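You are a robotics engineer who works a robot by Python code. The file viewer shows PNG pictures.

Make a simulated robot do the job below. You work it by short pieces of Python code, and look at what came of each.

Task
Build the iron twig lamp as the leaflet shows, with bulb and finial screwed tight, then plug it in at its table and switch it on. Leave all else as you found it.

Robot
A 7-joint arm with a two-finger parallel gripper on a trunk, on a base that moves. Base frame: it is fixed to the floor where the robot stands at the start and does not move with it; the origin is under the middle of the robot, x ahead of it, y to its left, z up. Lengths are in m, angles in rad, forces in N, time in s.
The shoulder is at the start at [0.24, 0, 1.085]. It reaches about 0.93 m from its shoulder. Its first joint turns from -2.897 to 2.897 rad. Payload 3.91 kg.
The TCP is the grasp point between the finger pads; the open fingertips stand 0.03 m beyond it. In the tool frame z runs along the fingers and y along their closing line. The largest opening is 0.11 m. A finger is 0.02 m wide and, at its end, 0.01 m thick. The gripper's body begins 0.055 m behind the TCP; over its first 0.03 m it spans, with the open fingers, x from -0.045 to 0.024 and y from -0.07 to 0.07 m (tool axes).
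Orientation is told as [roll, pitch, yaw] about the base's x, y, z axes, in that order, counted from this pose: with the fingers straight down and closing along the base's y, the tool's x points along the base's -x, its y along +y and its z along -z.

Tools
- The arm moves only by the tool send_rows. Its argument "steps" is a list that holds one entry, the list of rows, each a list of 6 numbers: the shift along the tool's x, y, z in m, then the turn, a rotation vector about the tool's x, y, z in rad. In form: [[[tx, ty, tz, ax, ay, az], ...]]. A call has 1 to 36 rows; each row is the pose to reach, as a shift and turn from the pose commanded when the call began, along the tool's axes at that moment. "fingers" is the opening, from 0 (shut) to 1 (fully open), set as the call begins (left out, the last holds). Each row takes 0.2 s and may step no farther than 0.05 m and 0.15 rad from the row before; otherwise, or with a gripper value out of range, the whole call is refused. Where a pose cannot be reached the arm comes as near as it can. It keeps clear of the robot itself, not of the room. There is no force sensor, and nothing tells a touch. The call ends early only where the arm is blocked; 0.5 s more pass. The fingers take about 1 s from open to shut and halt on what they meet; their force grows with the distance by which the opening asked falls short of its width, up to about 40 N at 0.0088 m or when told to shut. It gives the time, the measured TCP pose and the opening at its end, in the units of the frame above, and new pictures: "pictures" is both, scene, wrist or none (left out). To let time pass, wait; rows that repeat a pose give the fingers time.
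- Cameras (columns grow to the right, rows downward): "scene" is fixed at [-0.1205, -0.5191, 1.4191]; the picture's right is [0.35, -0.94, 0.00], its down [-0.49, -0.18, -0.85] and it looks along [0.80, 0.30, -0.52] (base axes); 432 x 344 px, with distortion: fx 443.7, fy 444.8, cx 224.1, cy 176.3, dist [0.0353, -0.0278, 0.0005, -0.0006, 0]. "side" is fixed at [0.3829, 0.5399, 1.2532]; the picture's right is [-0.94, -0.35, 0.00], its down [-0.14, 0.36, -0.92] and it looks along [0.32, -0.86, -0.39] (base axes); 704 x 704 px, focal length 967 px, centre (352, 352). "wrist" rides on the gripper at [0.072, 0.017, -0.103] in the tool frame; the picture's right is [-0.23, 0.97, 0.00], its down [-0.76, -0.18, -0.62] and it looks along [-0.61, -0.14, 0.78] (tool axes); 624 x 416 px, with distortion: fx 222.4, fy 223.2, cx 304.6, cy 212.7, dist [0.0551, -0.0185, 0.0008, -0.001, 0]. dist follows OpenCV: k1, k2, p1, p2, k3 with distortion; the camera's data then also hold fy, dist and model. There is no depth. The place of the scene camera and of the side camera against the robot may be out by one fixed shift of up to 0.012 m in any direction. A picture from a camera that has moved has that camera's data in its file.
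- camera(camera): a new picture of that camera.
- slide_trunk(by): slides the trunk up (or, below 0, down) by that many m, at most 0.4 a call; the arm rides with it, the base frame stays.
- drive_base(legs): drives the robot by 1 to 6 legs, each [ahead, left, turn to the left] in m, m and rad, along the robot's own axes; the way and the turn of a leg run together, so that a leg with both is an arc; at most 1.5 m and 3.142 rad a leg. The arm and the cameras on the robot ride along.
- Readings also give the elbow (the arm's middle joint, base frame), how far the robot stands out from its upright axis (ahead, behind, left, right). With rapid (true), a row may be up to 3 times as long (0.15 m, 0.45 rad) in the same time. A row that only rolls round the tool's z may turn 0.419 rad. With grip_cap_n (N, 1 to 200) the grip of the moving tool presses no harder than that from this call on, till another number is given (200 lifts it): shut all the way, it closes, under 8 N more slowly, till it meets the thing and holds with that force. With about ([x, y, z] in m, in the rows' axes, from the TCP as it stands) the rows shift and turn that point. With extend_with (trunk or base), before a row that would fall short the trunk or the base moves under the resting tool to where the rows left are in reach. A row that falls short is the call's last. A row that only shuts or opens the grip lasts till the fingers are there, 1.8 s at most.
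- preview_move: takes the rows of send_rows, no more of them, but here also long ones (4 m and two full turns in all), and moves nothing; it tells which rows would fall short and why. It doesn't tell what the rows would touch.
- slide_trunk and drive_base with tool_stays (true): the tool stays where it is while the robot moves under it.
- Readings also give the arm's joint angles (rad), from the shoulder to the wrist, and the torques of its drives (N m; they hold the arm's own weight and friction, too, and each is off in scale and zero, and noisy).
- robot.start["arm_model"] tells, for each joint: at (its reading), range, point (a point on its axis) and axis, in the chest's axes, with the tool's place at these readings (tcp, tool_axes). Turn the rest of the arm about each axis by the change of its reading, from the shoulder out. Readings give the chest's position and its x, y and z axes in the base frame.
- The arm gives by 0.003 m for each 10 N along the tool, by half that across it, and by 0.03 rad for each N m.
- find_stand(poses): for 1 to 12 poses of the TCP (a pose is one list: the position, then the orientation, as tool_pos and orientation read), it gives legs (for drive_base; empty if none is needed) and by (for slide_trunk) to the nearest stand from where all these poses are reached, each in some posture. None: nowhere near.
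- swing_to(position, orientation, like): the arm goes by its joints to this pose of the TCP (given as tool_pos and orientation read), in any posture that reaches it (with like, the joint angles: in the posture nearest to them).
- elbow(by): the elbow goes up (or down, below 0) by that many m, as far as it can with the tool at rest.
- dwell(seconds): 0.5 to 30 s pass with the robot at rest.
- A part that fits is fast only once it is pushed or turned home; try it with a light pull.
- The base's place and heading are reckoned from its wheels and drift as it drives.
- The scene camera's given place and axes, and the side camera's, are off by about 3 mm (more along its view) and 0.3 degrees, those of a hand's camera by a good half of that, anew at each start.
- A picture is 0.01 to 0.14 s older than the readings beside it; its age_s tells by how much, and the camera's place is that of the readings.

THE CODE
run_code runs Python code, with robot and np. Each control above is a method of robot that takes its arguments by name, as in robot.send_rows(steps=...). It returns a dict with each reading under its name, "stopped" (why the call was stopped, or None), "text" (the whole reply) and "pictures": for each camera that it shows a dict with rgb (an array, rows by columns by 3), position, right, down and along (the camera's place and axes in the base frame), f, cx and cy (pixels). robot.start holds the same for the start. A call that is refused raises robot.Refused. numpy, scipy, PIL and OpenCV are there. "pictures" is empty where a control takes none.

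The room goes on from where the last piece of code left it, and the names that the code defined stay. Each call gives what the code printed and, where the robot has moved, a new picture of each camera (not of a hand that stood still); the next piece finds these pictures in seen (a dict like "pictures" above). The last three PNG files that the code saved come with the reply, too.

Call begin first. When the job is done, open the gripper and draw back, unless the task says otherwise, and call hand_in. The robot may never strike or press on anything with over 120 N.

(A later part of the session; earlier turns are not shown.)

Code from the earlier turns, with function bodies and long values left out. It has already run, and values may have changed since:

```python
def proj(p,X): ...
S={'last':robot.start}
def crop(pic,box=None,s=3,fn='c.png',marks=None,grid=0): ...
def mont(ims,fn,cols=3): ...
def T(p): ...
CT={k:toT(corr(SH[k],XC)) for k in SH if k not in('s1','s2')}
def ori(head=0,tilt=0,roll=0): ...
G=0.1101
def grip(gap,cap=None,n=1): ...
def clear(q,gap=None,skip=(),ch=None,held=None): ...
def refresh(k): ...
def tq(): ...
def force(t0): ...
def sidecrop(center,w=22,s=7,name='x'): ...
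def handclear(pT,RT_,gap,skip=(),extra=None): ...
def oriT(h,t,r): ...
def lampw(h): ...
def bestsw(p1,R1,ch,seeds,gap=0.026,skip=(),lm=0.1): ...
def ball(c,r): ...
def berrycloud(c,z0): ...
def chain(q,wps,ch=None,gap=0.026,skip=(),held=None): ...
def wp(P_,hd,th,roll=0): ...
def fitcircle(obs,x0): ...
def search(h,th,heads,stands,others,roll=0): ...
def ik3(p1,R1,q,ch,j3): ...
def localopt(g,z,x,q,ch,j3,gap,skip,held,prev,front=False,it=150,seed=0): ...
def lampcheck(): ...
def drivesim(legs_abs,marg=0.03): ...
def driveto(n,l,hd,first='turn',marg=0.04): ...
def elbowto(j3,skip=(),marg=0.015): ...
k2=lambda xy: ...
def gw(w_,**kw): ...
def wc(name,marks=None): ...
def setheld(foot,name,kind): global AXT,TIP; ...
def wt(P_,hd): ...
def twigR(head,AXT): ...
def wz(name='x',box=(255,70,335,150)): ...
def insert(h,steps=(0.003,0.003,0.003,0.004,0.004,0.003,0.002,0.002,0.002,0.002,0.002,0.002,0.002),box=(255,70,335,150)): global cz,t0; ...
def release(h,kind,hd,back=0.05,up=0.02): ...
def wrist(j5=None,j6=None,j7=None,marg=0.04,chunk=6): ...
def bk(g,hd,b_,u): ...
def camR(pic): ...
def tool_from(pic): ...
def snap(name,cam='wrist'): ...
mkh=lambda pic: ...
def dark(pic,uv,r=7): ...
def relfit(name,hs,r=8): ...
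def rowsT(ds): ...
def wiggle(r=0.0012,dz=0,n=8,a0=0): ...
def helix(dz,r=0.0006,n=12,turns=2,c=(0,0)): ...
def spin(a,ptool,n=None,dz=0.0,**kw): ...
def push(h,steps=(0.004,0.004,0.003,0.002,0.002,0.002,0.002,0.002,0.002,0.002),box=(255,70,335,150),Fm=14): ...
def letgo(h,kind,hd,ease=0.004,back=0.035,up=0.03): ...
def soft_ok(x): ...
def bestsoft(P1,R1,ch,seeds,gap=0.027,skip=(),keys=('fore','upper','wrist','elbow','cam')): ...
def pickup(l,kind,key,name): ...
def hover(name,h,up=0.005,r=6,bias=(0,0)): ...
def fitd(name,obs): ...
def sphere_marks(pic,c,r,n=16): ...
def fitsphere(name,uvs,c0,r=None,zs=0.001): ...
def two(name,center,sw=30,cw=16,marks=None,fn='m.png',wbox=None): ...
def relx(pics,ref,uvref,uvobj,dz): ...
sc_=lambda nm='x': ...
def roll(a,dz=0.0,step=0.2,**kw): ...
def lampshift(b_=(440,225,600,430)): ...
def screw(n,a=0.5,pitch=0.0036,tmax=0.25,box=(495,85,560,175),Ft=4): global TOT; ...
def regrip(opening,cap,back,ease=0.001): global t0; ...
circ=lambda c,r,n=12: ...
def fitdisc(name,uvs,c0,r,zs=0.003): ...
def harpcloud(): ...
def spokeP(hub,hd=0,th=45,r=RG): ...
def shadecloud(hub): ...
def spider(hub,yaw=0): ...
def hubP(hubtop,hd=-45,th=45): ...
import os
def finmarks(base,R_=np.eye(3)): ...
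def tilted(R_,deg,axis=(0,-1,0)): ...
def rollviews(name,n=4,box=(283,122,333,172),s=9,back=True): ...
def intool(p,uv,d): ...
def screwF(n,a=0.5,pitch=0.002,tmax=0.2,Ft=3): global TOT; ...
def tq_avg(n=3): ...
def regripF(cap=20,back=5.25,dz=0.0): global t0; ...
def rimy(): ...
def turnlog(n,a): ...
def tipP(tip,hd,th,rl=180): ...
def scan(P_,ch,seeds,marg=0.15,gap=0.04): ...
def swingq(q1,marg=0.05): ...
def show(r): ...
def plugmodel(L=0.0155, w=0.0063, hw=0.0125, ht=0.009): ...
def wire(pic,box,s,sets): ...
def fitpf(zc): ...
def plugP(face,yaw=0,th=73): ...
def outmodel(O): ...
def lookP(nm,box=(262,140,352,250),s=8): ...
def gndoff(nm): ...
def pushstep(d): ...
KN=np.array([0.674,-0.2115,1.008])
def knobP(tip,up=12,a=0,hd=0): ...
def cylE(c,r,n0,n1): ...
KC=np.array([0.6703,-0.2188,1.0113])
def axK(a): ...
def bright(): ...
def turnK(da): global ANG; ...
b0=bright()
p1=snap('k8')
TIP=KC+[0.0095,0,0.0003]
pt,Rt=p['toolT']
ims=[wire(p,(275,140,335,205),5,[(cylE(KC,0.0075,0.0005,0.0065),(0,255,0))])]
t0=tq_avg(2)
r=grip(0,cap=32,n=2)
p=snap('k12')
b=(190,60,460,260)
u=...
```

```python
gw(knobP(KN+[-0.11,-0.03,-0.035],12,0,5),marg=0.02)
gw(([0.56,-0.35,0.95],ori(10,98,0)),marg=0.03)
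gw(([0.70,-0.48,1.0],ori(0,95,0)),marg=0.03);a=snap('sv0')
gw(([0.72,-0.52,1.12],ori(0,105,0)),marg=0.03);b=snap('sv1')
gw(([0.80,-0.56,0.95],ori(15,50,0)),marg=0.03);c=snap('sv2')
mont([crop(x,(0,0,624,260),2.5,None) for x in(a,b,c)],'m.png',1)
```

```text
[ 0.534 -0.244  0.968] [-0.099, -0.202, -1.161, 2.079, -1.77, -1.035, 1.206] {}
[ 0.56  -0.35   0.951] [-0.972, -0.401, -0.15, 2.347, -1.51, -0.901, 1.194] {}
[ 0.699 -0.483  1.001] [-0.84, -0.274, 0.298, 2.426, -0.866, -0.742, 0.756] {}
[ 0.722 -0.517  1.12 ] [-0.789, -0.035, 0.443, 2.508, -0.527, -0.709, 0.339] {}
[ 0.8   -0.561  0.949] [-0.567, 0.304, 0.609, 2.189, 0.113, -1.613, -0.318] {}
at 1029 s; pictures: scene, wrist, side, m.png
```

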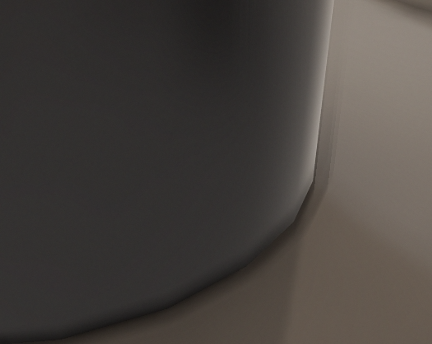

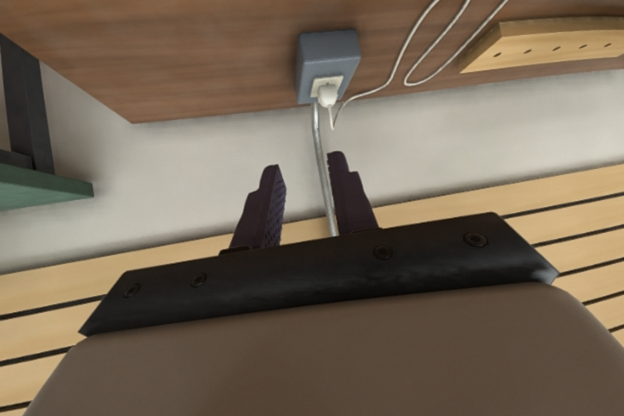

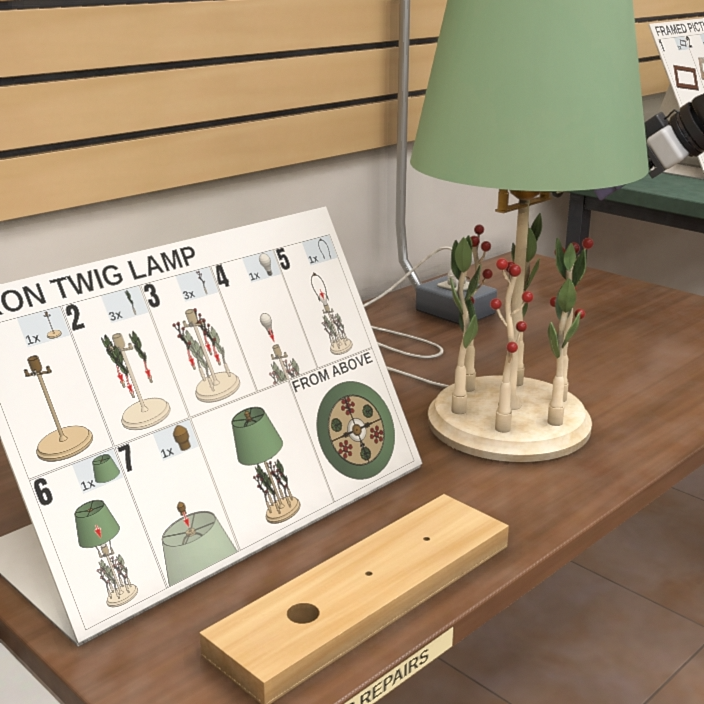

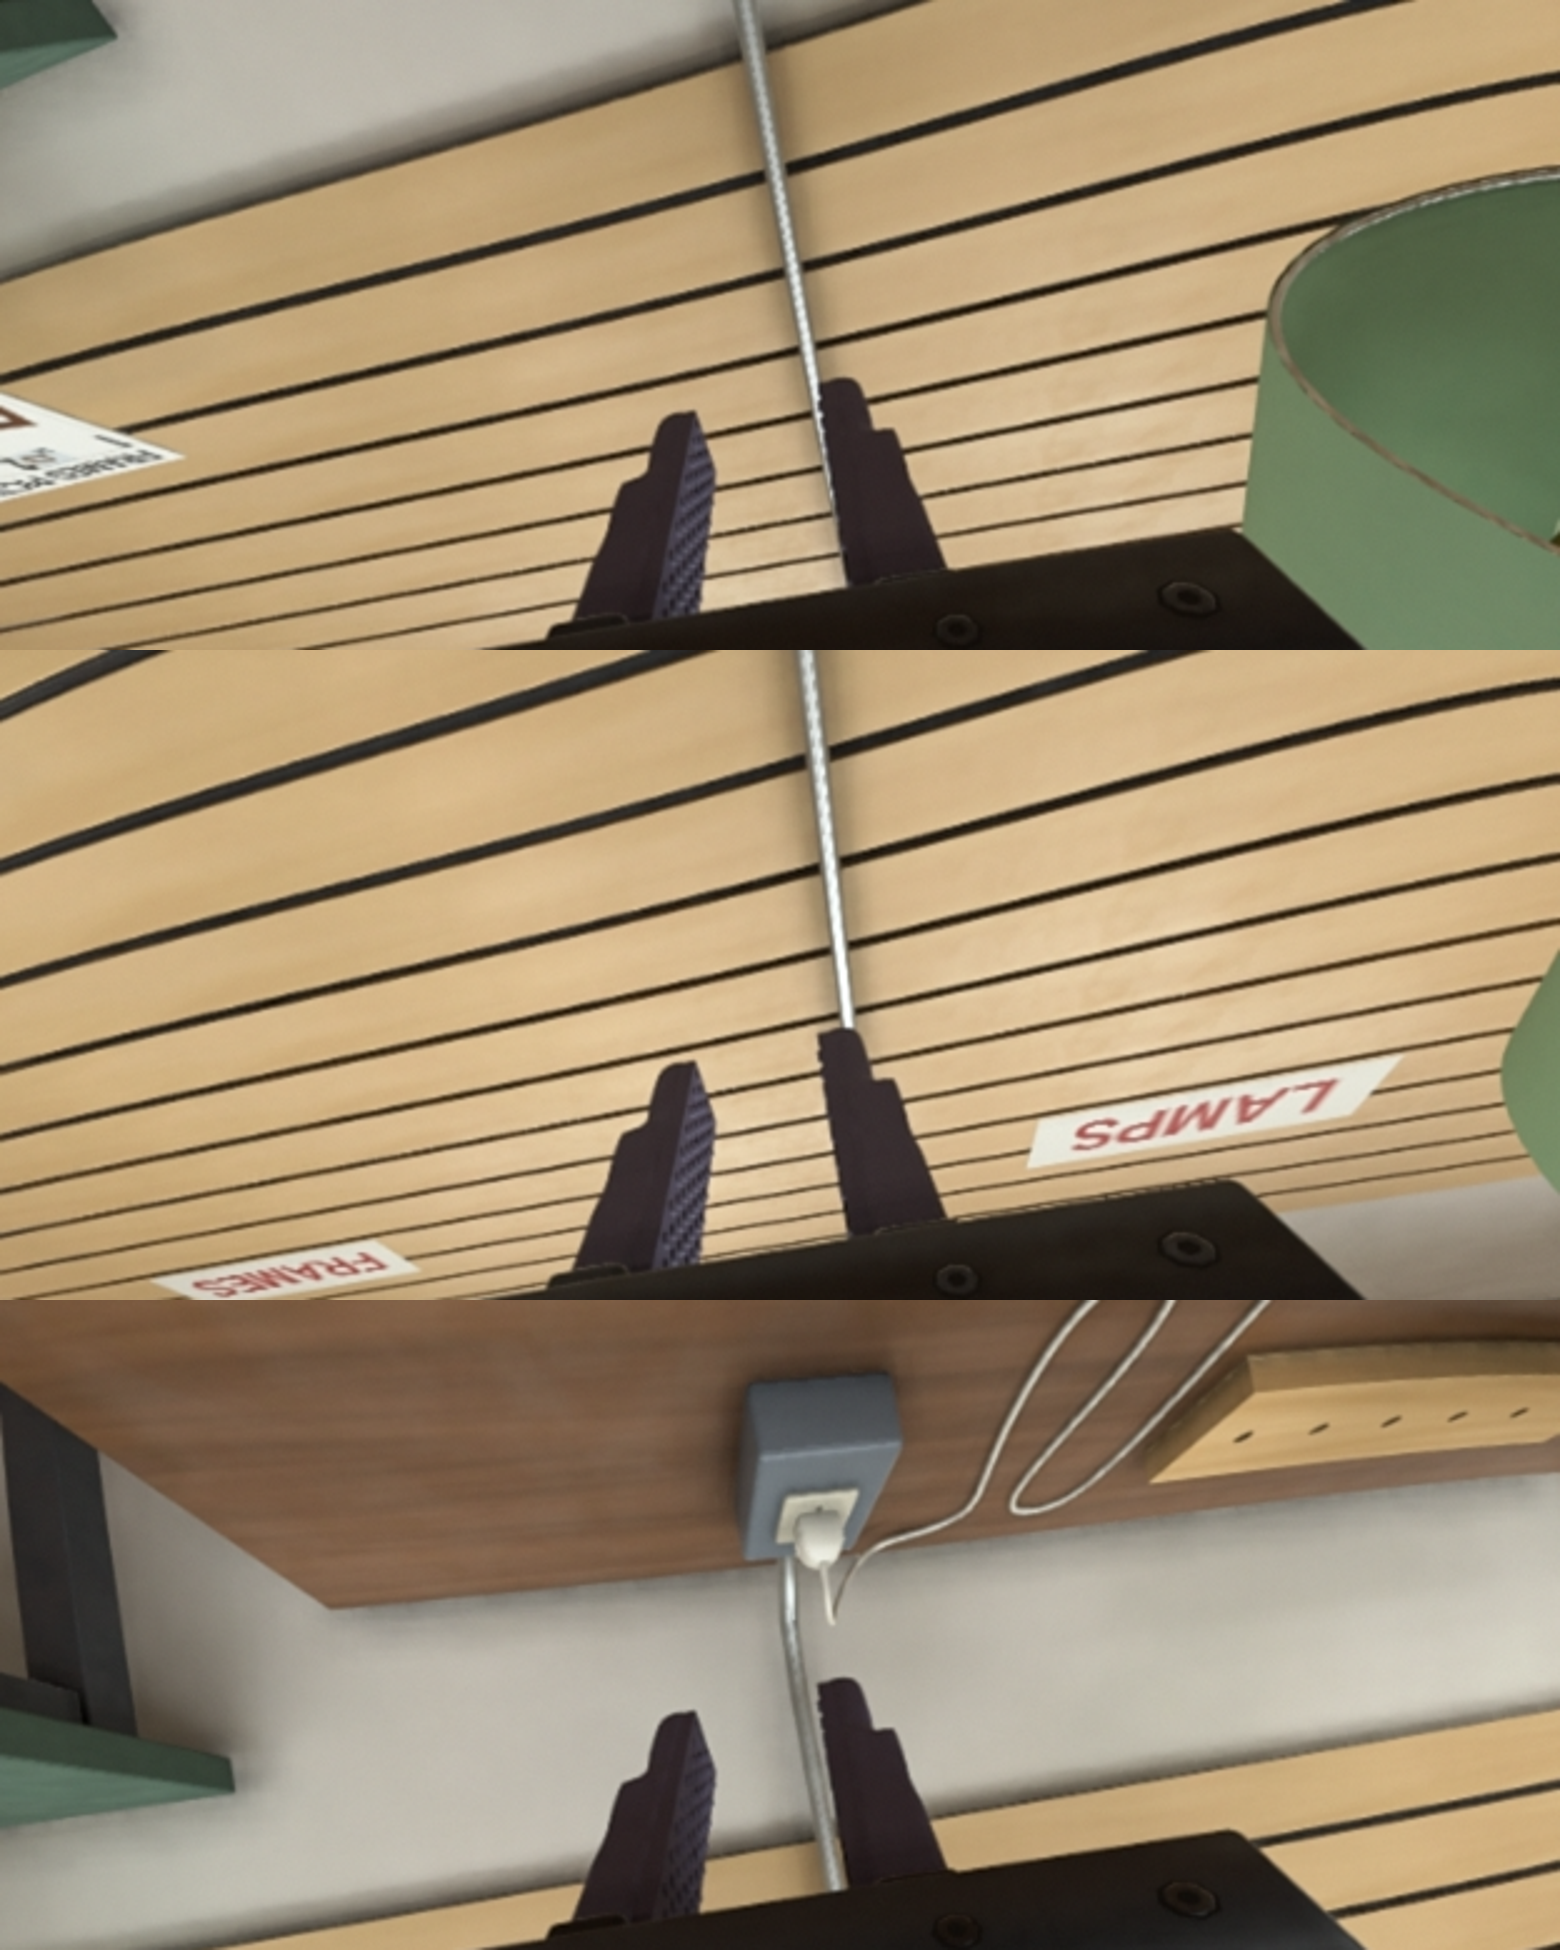

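```python
print(list(CT.keys()))
print(S['last']['joint angles'],np.round(T(S['last']['elbow']),2))
print([f for f in os.listdir('.')],os.listdir('..'))
```

```text
['s3', 't1', 't2', 't3', 't4', 'u1', 'u2', 'v0', 'v1', 'v2', 'v3', 'v4', 'v5', 'v6', 'v7', 'v8', 'sd0', 'sc0', 'w0', 'sd1', 'a0', 'a1', 'g45', 'g38', 'g32', 'g26', 'g1', 'g2', 'f10', 'f20', 'f35', 'x', 'lost', 'lost2', 'arm1', 'arm1s', 'lost3', 'r0', 'f1', 'f2', 'f3', 'f4', 'f5', 'f6', 'f7', 'h1', 'i0', 'i0s', 'i0c', 'i1', 'i2', 'i3', 'i3s', 'i3c', 'i4', 'i4s', 'i4c', 'r1', 'b1', 'b2', 'r2', 'r3', 'k0', 'k1', 'k2', 'k3', 'k4', 'j0', 'j1', 'j1s', 'j1c', 'j2', 'j2s', 'j2c', 'r4', 'r5', 'r5s', 'r5c', 'p5a', 'p5b', 'p5c', 'p5cu', 'h5', 'i5', 'i5s', 'i5c', 'i6', 'i6s', 'i6c', 'i7', 'i7s', 'i7c', 'b1a', 'b1b', 'b1c', 'b1d', 'b1du', 'j3', 'j3s', 'j3c', 'j4', 'j4s', 'j4c', 'b3a', 'b3b', 'b3c', 'b3cu', 'b3d', 'k3s', 'k3c', 'k4s', 'k4c', 'pl0', 'pl1', 'pl2', 'pl3', 'b4a', 'b4b', 's1', 'b4c', 'b4cu', 'b4d', 'l1', 'l2', 'l3', 'l3s', 'l3c', 'l4', 'l4s', 'l4c', 's1c', 'so1', 'bu1', 'bu2', 'bu3', 'bu4', 's2', 's2c', 'bu5', 'bs1s', 'bs1c', 'bs1', 'bs2s', 'bs2c', 'bs2', 'lampref', 'h1s', 'h1c', 'h2', 'h3', 'h4', 'hp1s', 'hp1c', 'hp1', 'hp2s', 'hp2c', 'hp2', 'st0', 'st1', 'sh1', 'sh2', 'sh2s', 'sh3', 'sh4', 'sh5', 'sh6', 'sh7', 'sh8', 'sh9', 'hb0', 'hb1', 'hb2', 'hb3', 'hb4', 'hb5', 'hb6', 'hb7', 'hb8', 'hb9', 'hb10', 'hb11', 'hb12', 'hb13', 'fs0', 'fc0', 'fr0', 'fr1', 'fr2', 'fr3', 'fg0', 'fg1', 'fg2', 'fv0', 'fw0', 'fw1', 'fw2', 'fw3', 'fwb', 'fx', 'fx1', 'fx2', 'fx3', 'ft', 'o0', 'o1', 'o2', 'o3', 'o4', 'pg0', 'pg1', 'pg2', 'pg3', 'pg4', 'pg5', 'pg6', 'pg7', 'in0', 'in1', 'in2', 'in3', 'in4', 'in5', 'k5', 'k6', 'k7', 'k8', 'k9', 'k10', 'k11', 'k12', 'sv0', 'sv1', 'sv2']
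[-0.567, 0.304, 0.609, 2.189, 0.113, -1.613, -0.318] [ 0.39 -0.55  0.83]
['now.json', '.link', '.new', 'a.png', '.mark', 'c2.png', 'c.png', 's.png', '.shown', 'l.png', 'printed.txt', 'c1.png', 'c3.png', 'pics', 'o.png', 'm.png', 'b.png'] ['start0']
at 1029 s; pictures: none, as the robot has not moved
```

```python
ims=[]
for nm in('bs1s','bs2s','lampref','hp1s'):
    p=CT[nm];print(nm,p.get('toolT',[None])[0]);ims.append(crop(p,(490,10,575,215),5.6,None,None,10))
mont(ims,'m.png',4)
```

```text
bs1s [ 0.7171 -0.2154  1.1411]
bs2s [ 0.7169 -0.2133  1.132 ]
lampref [ 0.7174 -0.2113  1.1073]
hp1s [ 0.7168 -0.213   1.2192]
at 1029 s; pictures: m.png
```

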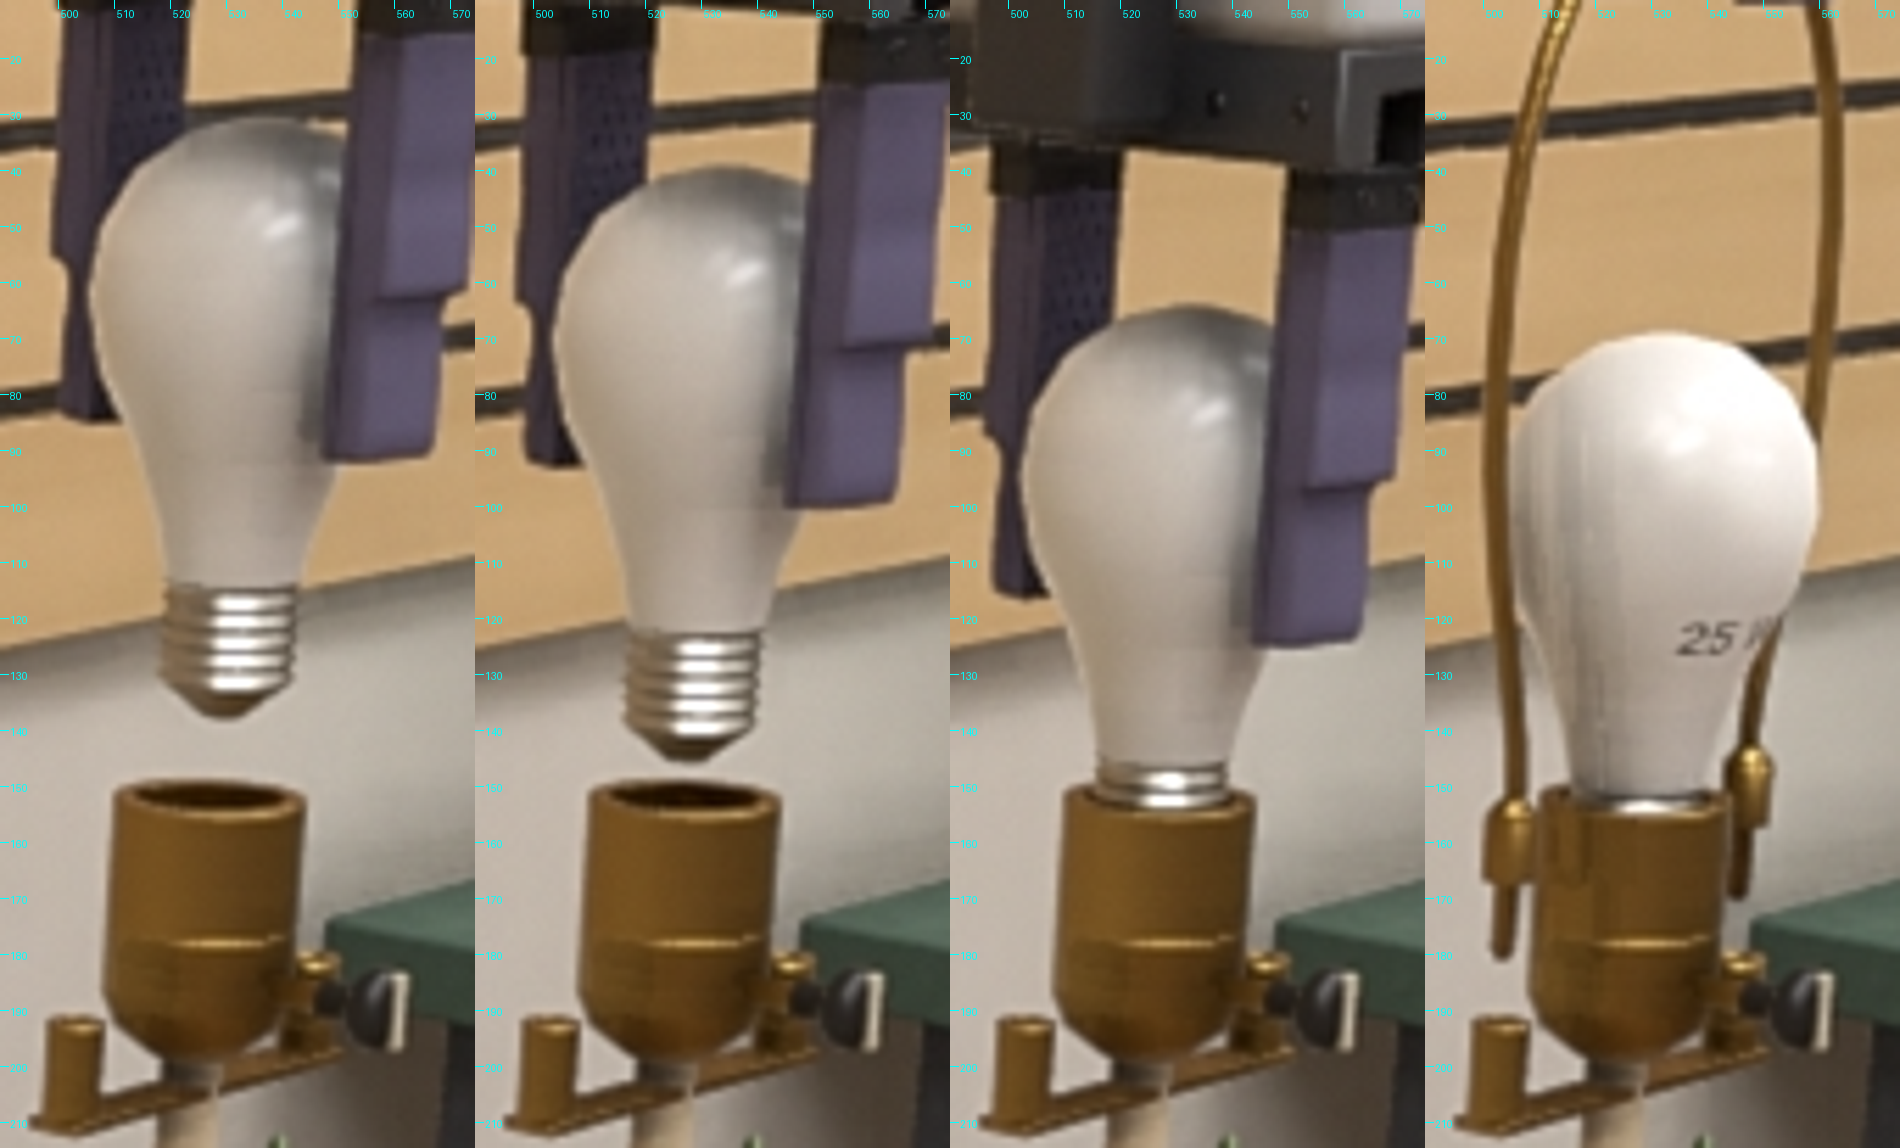

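```python
q0=np.array(S['last']['joint angles'])
wps=[([0.80,-0.66,1.20],ori(0,95,0)),([0.72,-0.70,1.45],ori(10,125,0)),([0.70,-0.62,1.45],ori(50,95,0)),([0.60,-0.85,1.45],ori(-50,95,0))]
Q=chain(q0,wps,gap=0.03)
ims=[]
for i,w_ in enumerate(wps[:2]):
    gw(w_,marg=0.05);ims.append(crop(snap('sw%d'%i),(0,0,624,300),2.5,None).rotate(180))
mont(ims,'m.png',1)
```

```text
ok   [ 0.8  -0.66  1.2 ] [-0.45  0.53  0.66  2.37  0.18 -1.2  -0.37] elb [ 0.46 -0.54  0.87] {}
ok   [ 0.72 -0.7   1.45] [-0.22  1.06  0.59  2.31  0.52 -1.29 -0.45] elb [ 0.59 -0.56  1.02] {}
ok   [ 0.7  -0.62  1.45] [-0.03  1.33  0.49  2.04  1.02 -1.98 -0.09] elb [ 0.62 -0.62  1.11] {}
ok   [ 0.6  -0.85  1.45] [ 1.3   1.56 -0.58  2.34  0.34 -1.99  0.79] elb [ 0.38 -0.95  1.19] {}
[ 0.797 -0.66   1.2  ] [-0.459, 0.529, 0.667, 2.377, 0.188, -1.204, -0.372] {}
[ 0.719 -0.7    1.45 ] [-0.215, 1.056, 0.579, 2.309, 0.518, -1.29, -0.445] {}
at 1034 s; pictures: scene, wrist, side, m.png
```

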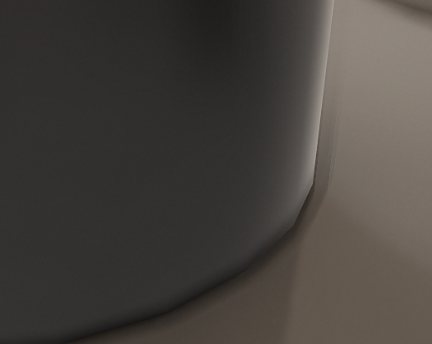

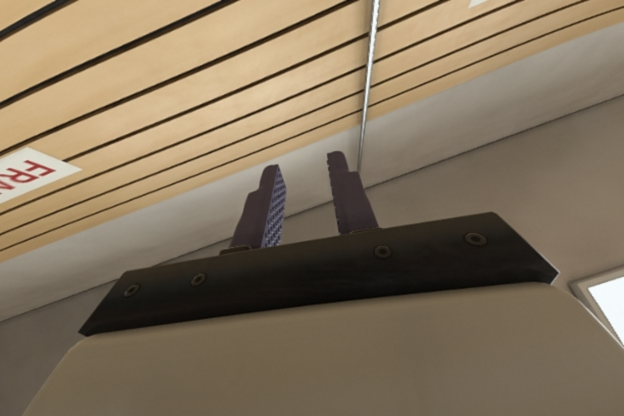

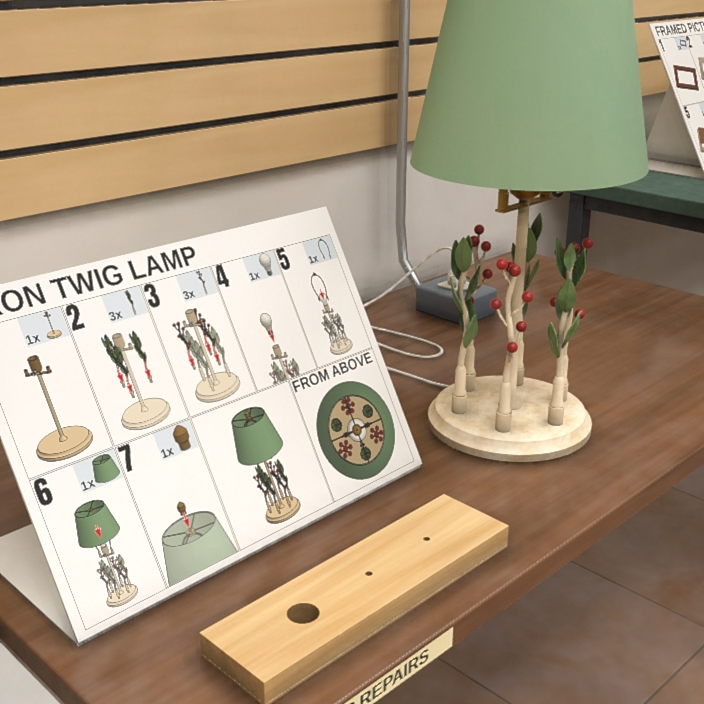

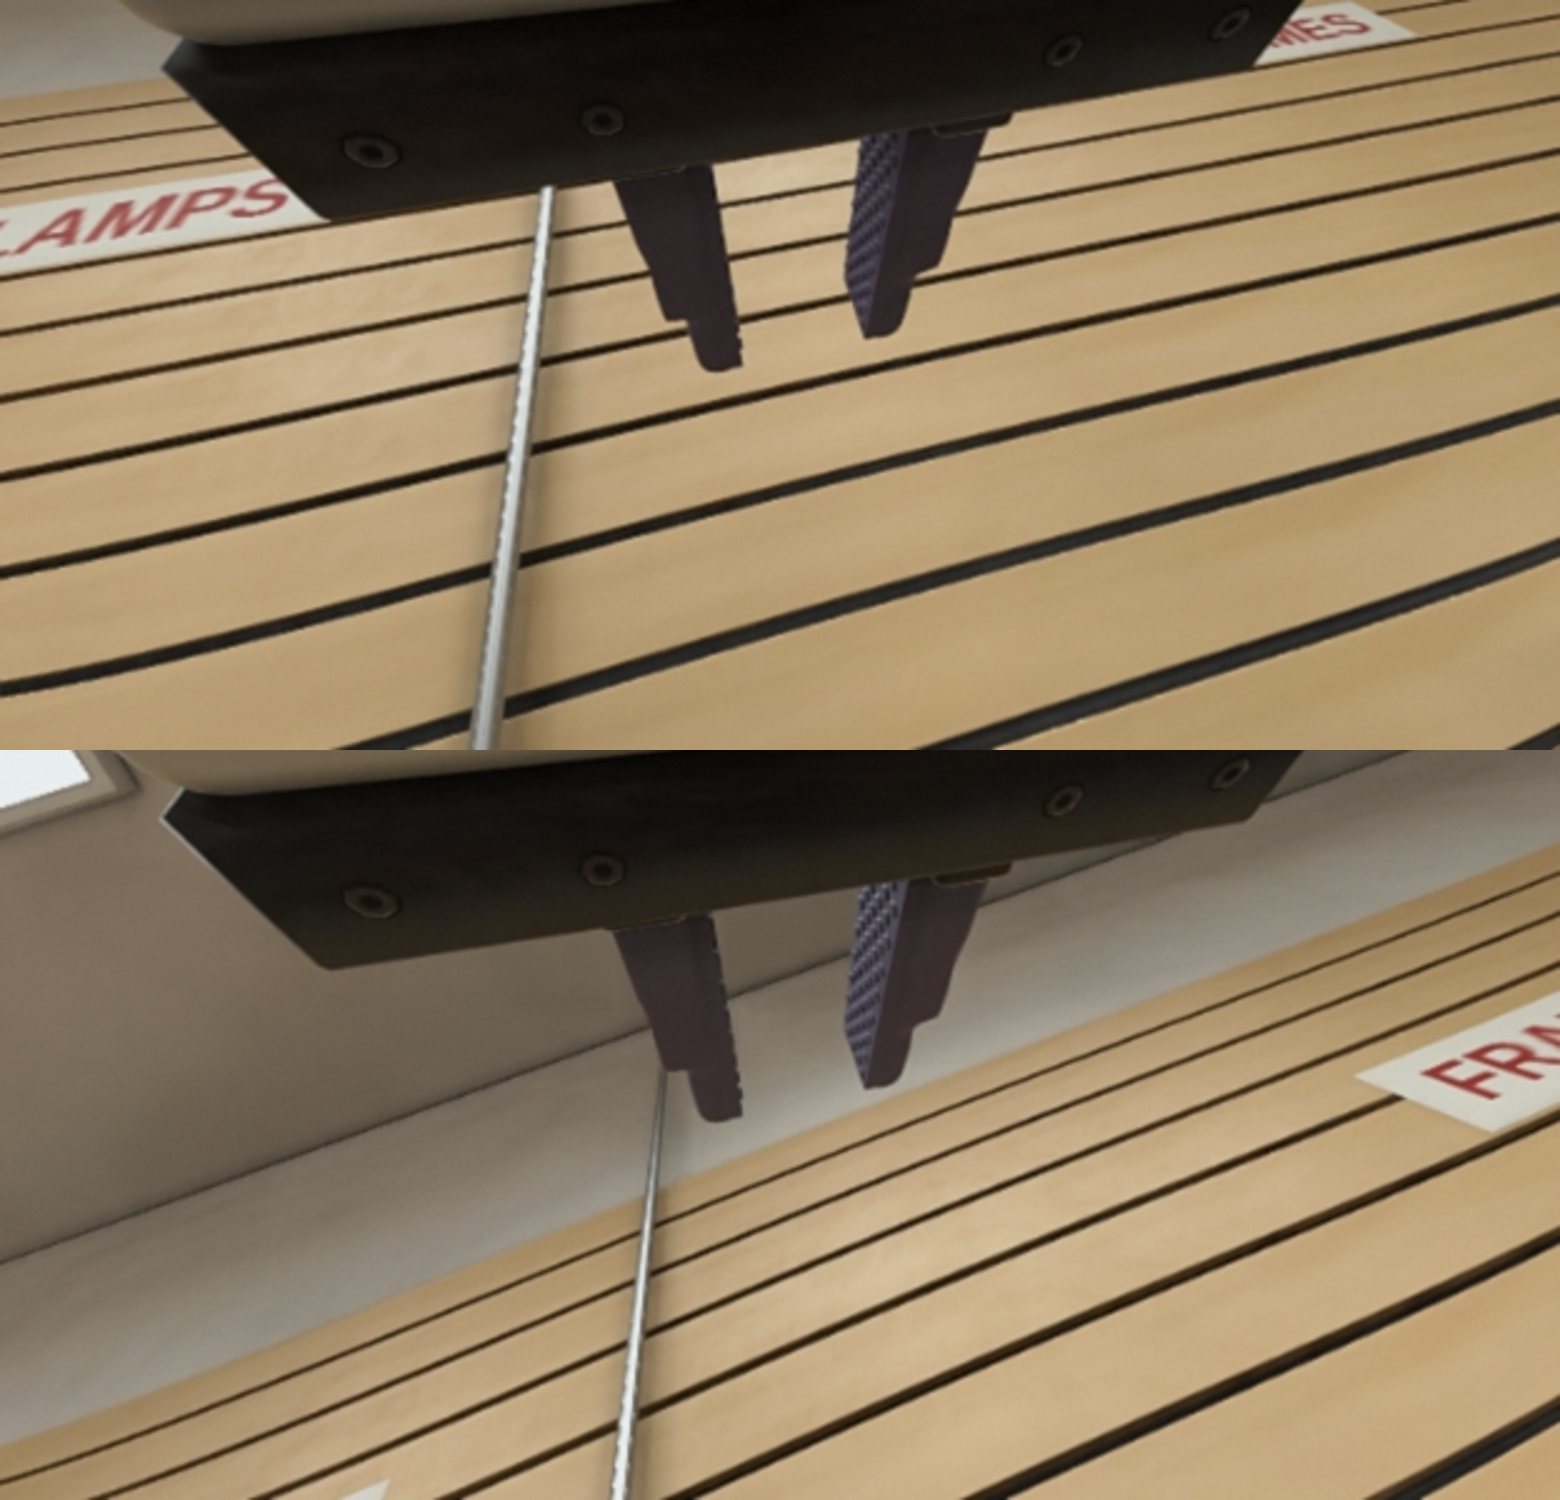

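```python
q0=np.array(S['last']['joint angles']);TIP=KC+[0.0085,0,0.0003]
wps=[([0.78,-0.64,1.18],ori(0,95,0)),([0.70,-0.48,1.0],ori(0,95,0)),([0.56,-0.35,0.95],ori(10,98,0)),knobP(KN+[-0.11,-0.03,-0.035],12,0,5),knobP(TIP-axK(0)*0.05,20,0),knobP(TIP-axK(45)*0.02,20,45),knobP(TIP,20,45),knobP(TIP,20,0),knobP(TIP,20,-45)]
Q=chain(q0,wps,gap=0.026)
```

```text
ok   [ 0.78 -0.64  1.18] [-0.53  0.42  0.67  2.44  0.14 -1.16 -0.31] elb [ 0.43 -0.54  0.85] {}
ok   [ 0.7  -0.48  1.  ] [-0.89 -0.26  0.33  2.42 -0.88 -0.76  0.77] elb [ 0.23 -0.66  0.81] {}
ok   [ 0.56 -0.35  0.95] [-1.08 -0.4  -0.08  2.35 -1.5  -0.94  1.2 ] elb [ 0.21 -0.7   0.82] {}
ok   [ 0.535 -0.244  0.967] [-1.14 -0.07 -0.23  2.08 -1.66 -1.21  1.18] elb [ 0.26 -0.59  0.8 ] {}
ok   [ 0.604 -0.219  0.984] [-1.07  0.09 -0.16  1.87 -1.77 -1.13  1.29] elb [ 0.29 -0.54  0.81] {'finger': (0.031, 'L3')}
ok   [ 0.632 -0.207  1.   ] [-1.1   0.3  -0.14  1.7  -1.72 -1.4   1.98] elb [ 0.33 -0.48  0.83] {'finger': (0.011, 'shadeL'), 'body': (0.024, 'shadeL')}
ok   [ 0.651 -0.212  1.004] [-1.07  0.31 -0.13  1.7  -1.7  -1.36  1.98] elb [ 0.33 -0.48  0.83] {'finger': (0.011, 'shadeL'), 'body': (0.004, 'shadeL')}
ok   [ 0.651 -0.219  1.001] [-1.01  0.15 -0.13  1.84 -1.72 -1.04  1.27] elb [ 0.31 -0.53  0.82] {'finger': (0.012, 'lamp'), 'body': (0.005, 'shadeL'), 'cam': (0.033, 'L3')}
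ok   [ 0.651 -0.226  1.004] [-0.97  0.05 -0.09  2.04 -1.39 -0.78  0.26] elb [ 0.29 -0.56  0.81] {'finger': (0.011, 'lamp'), 'body': (0.004, 'shadeL'), 'cam': (0.031, 'L3')}
at 1034 s; pictures: none, as the robot has not moved
```

```python
for w_ in wps[:4]: gw(w_,marg=0.02)
gw(wps[4],marg=0.012,fingers=0.026/G);gw(wps[5],marg=0.006,step=0.015)
p=snap('k13');u=proj(p,KC);pt,Rt=p['toolT'];print(u,'tip',pt+Rt@[0,0,0.03]-KC)
a=wire(p,(u[0]-45,u[1]-35,u[0]+45,u[1]+55),9,[(cylE(KC,0.0075,0.0005,0.0065),(0,255,0))]);b=crop(snap('x','side'),(520,140,680,300),5,None);mont([a,b],'m.png',2)
```

```text
[ 0.781 -0.639  1.18 ] [-0.522, 0.414, 0.665, 2.438, 0.15, -1.141, -0.302] {}
[ 0.7   -0.48   0.999] [-0.892, -0.262, 0.333, 2.414, -0.887, -0.766, 0.763] {}
[ 0.559 -0.35   0.95 ] [-1.077, -0.407, -0.072, 2.353, -1.492, -0.932, 1.208] {}
[ 0.535 -0.247  0.971] [-1.126, -0.079, -0.239, 2.089, -1.656, -1.203, 1.176] {}
[ 0.605 -0.219  0.982] [-1.049, 0.089, -0.18, 1.862, -1.772, -1.136, 1.299] {'finger': (0.027, 'L3')}
[ 0.632 -0.206  1.001] [-1.112, 0.3, -0.122, 1.702, -1.719, -1.391, 1.984] {'finger': (0.009, 'shadeL'), 'body': (0.024, 'shadeL')}
[303.7648 166.0328] tip [-0.0103  0.0051 -0.0033]
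at 1046 s; pictures: scene, wrist, side, m.png
```

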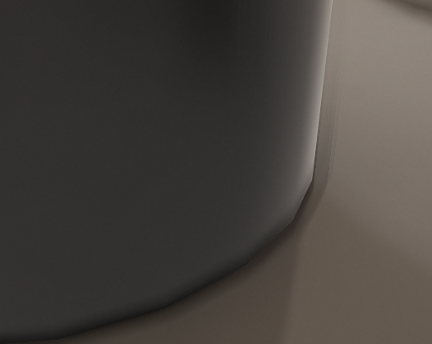

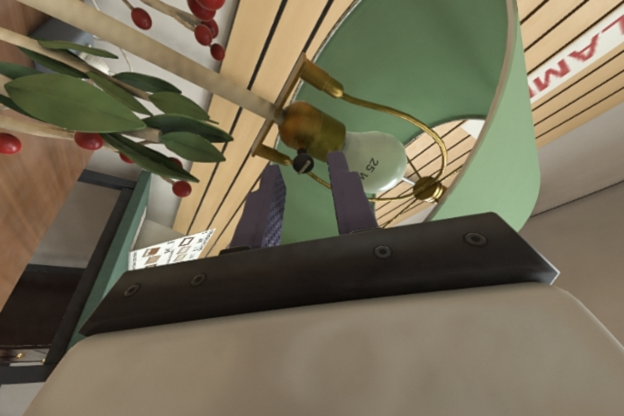

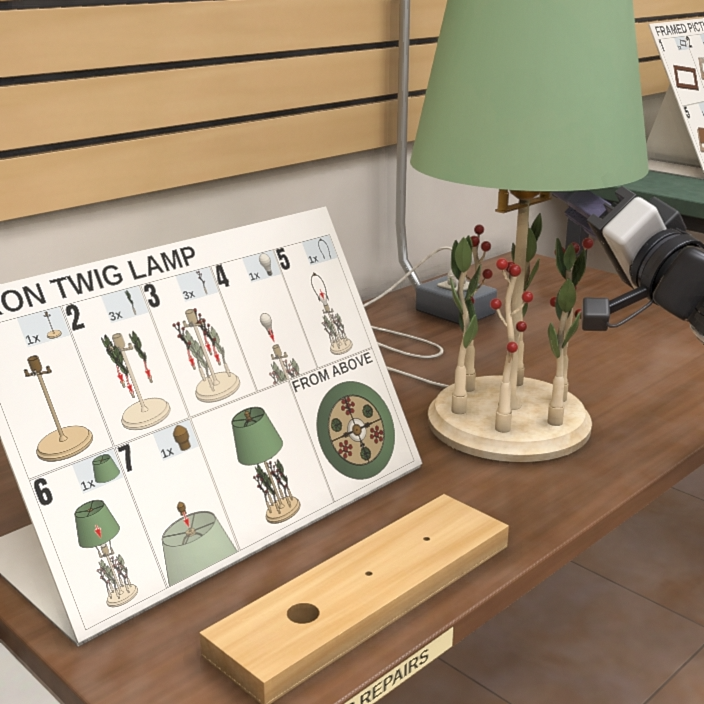

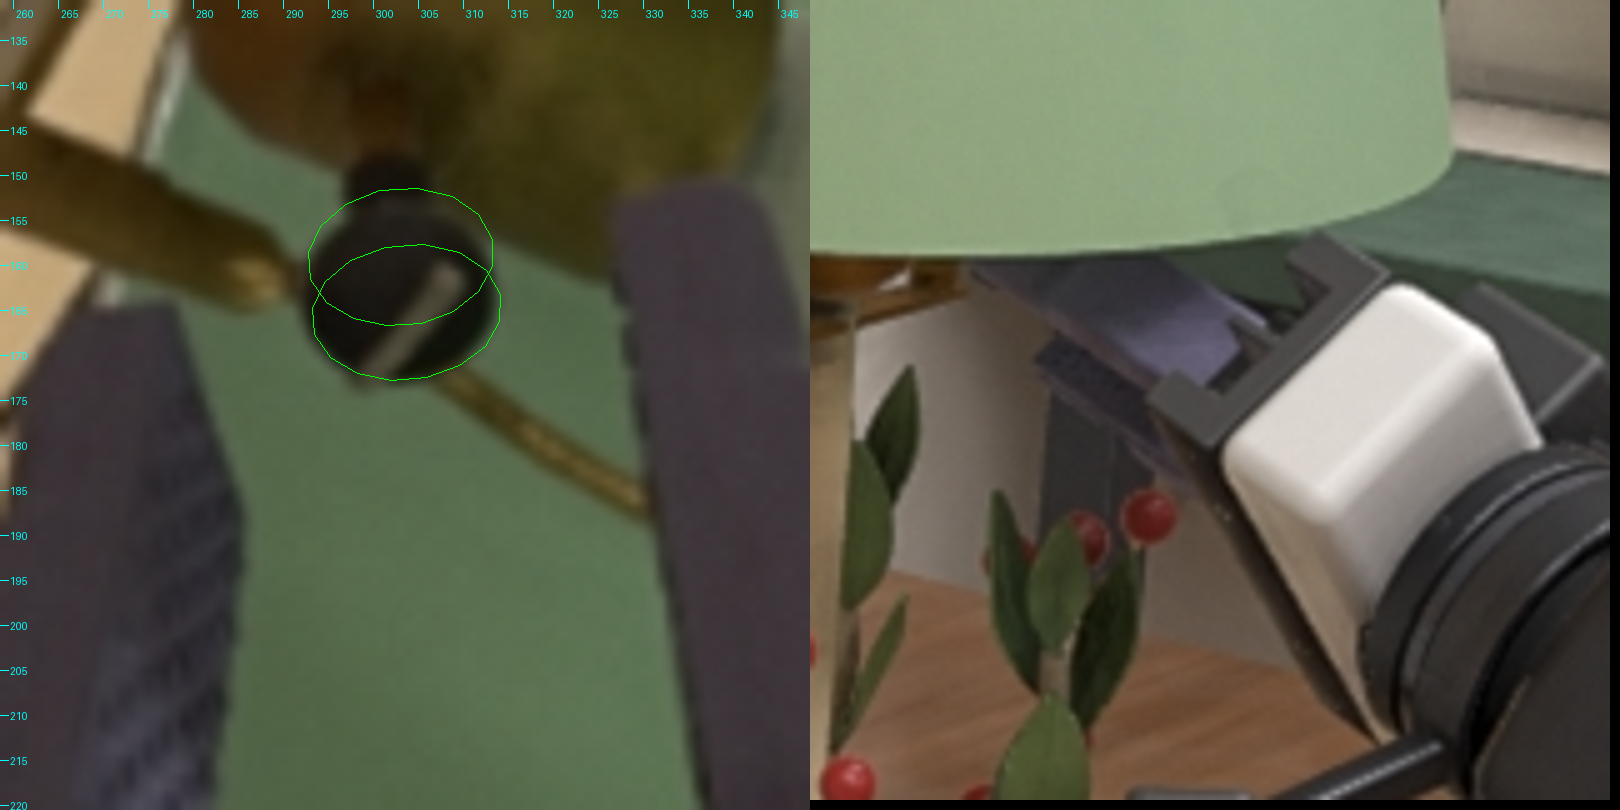

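```python
gw(wps[6],marg=0.002,step=0.007);t0=tq_avg(2)
r=grip(0,cap=5,n=2);r=grip(0,cap=20,n=2);print(r['finger_gap'],force(t0)[0]);ims=[crop(snap('k11'),(275,140,335,205),5,None)]
ANG=45;PK=[0.0008,0,0.026]
for da in(-15,-15,-15,-15,-15,-12,-7,-7):
    c_=clear(np.array(S['last']['joint angles']))
    if min(v[0] for v in c_.values())<0.001: print('too near',c_);break
    b=turnK(da);ims.append(crop(snap('k7'),(275,140,335,205),5,None))
    if np.abs(b[0]-b0[0]).max()>20 or max(map(abs,lampshift()[:2]))>1.5: print('change');break
mont(ims,'m.png',5)
```

```text
[ 0.651 -0.211  1.004] [-1.08, 0.305, -0.11, 1.698, -1.709, -1.351, 1.997] {'finger': (0.012, 'shadeL'), 'body': (0.004, 'shadeL')}
0.0155 [0.3 0.3 0.3]
30 F [ 0.3  1.4 -0.4] t7 -0.01 gap 0.0155 lamp [0.0, -0.2, -0.0] (array([141., 161., 124.]), array([219., 196., 161.]))
15 F [-0.  -0.9  0.3] t7 -0.06 gap 0.0155 lamp [0.0, -0.2, -0.0] (array([141., 161., 124.]), array([222., 198., 163.]))
0 F [ 0.7 -0.7  0.2] t7 -0.08 gap 0.0155 lamp [0.0, -0.1, -0.0] (array([141., 161., 124.]), array([223., 200., 165.]))
-15 F [ 0.6 -1.1  0.5] t7 -0.09 gap 0.0155 lamp [0.0, -0.1, -0.1] (array([141., 161., 124.]), array([224., 200., 165.]))
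-30 F [ 2.  -1.4  0.3] t7 -0.12 gap 0.0155 lamp [0.0, -0.1, -0.1] (array([141., 161., 124.]), array([224., 200., 165.]))
-42 F [ 2.1 -2.4  1.5] t7 0.05 gap 0.0155 lamp [0.0, -0.0, -0.1] (array([141., 161., 124.]), array([225., 201., 166.]))
-49 F [3.5 1.3 2.6] t7 -0.17 gap 0.0156 lamp [0.0, -0.0, -0.1] (array([141., 161., 124.]), array([225., 202., 167.]))
-56 F [-0.8  0.1 -1.3] t7 -0.31 gap 0.0154 lamp [-0.5, -0.7, -1.0] (array([142., 162., 124.]), array([225., 202., 167.]))
at 1057 s; pictures: scene, wrist, side, m.png
```

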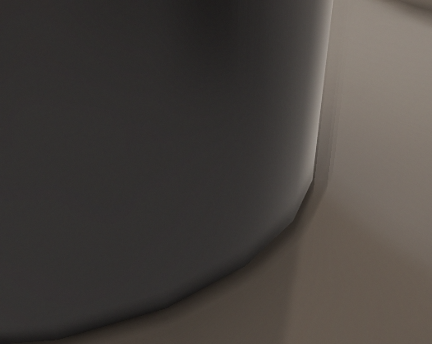

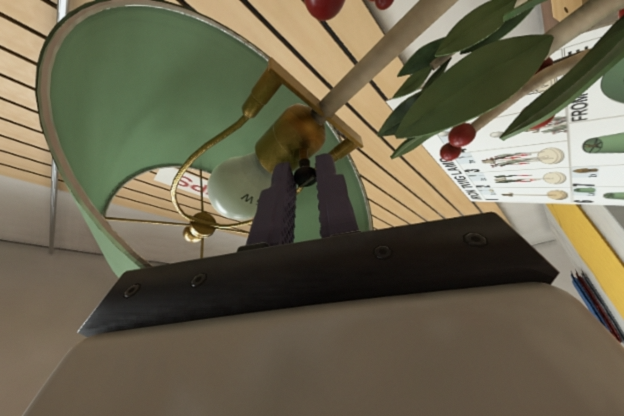

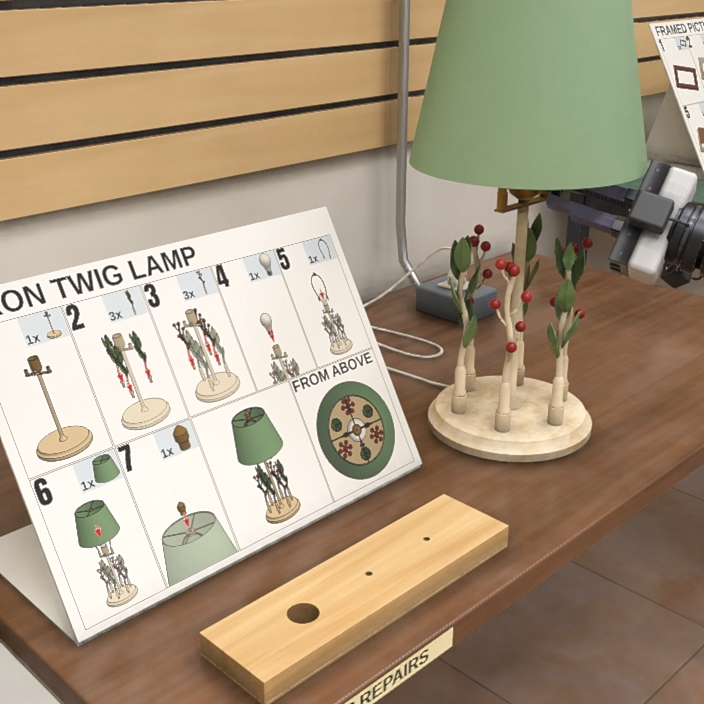

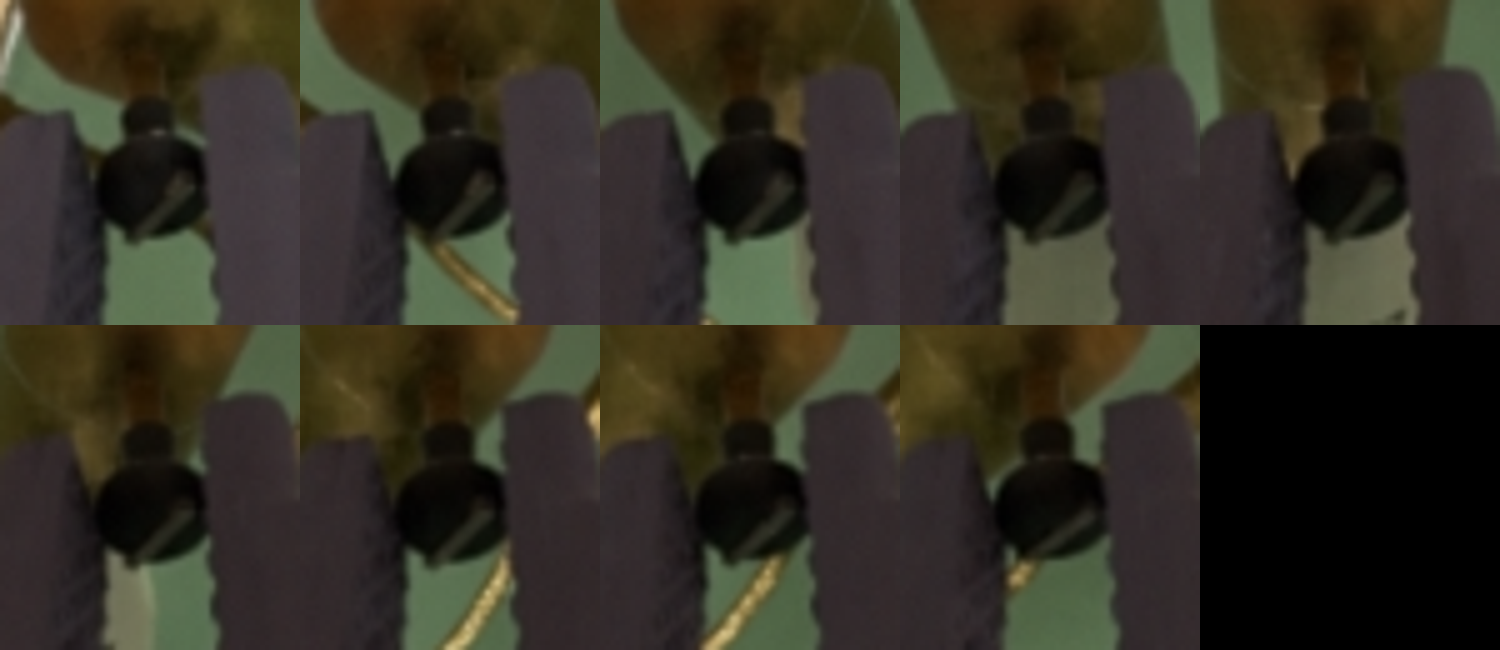

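```python
ims=[]
for da in(11,15,15,15,15,15,10):
    b=turnK(da);ims.append(crop(snap('k7'),(275,140,335,205),5,None))
    if np.abs(b[0]-b0[0]).max()>20 or max(map(abs,lampshift()[:2]))>1.5: print('change');break
grip(0.026,cap=10);ims.append(crop(snap('k7'),(275,140,335,205),5,None));print(bright(),lampshift())
mont(ims,'m.png',5)
```

```text
-45 F [0.4 1.  1.6] t7 0.02 gap 0.0154 lamp [0.0, -0.2, -0.3] (array([141., 161., 124.]), array([224., 201., 165.]))
-30 F [-0.2  0.8  0.4] t7 -0.02 gap 0.0154 lamp [0.0, -0.3, -0.3] (array([141., 161., 124.]), array([223., 199., 164.]))
-15 F [-0.6 -1.4  0.4] t7 -0.01 gap 0.0154 lamp [0.0, -0.3, -0.3] (array([141., 161., 124.]), array([222., 199., 164.]))
0 F [-0.6  0.4  0.4] t7 -0.03 gap 0.0154 lamp [0.0, -0.3, -0.3] (array([141., 161., 124.]), array([223., 199., 164.]))
15 F [-0.8 -0.4 -0.1] t7 0.01 gap 0.0154 lamp [0.0, -0.4, -0.3] (array([141., 161., 124.]), array([221., 197., 163.]))
30 F [0.1 0.3 0.5] t7 -0.07 gap 0.0154 lamp [0.0, -0.4, -0.3] (array([141., 161., 124.]), array([219., 195., 161.]))
40 F [-1.1 -2.7 -0.4] t7 0.06 gap 0.0154 lamp [0.0, -0.3, -0.3] (array([141., 161., 124.]), array([218., 194., 160.]))
(array([141., 161., 124.]), array([218., 194., 160.])) [0.0, -0.3, -0.3, -0.2]
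at 1063 s; pictures: scene, wrist, side, m.png
```

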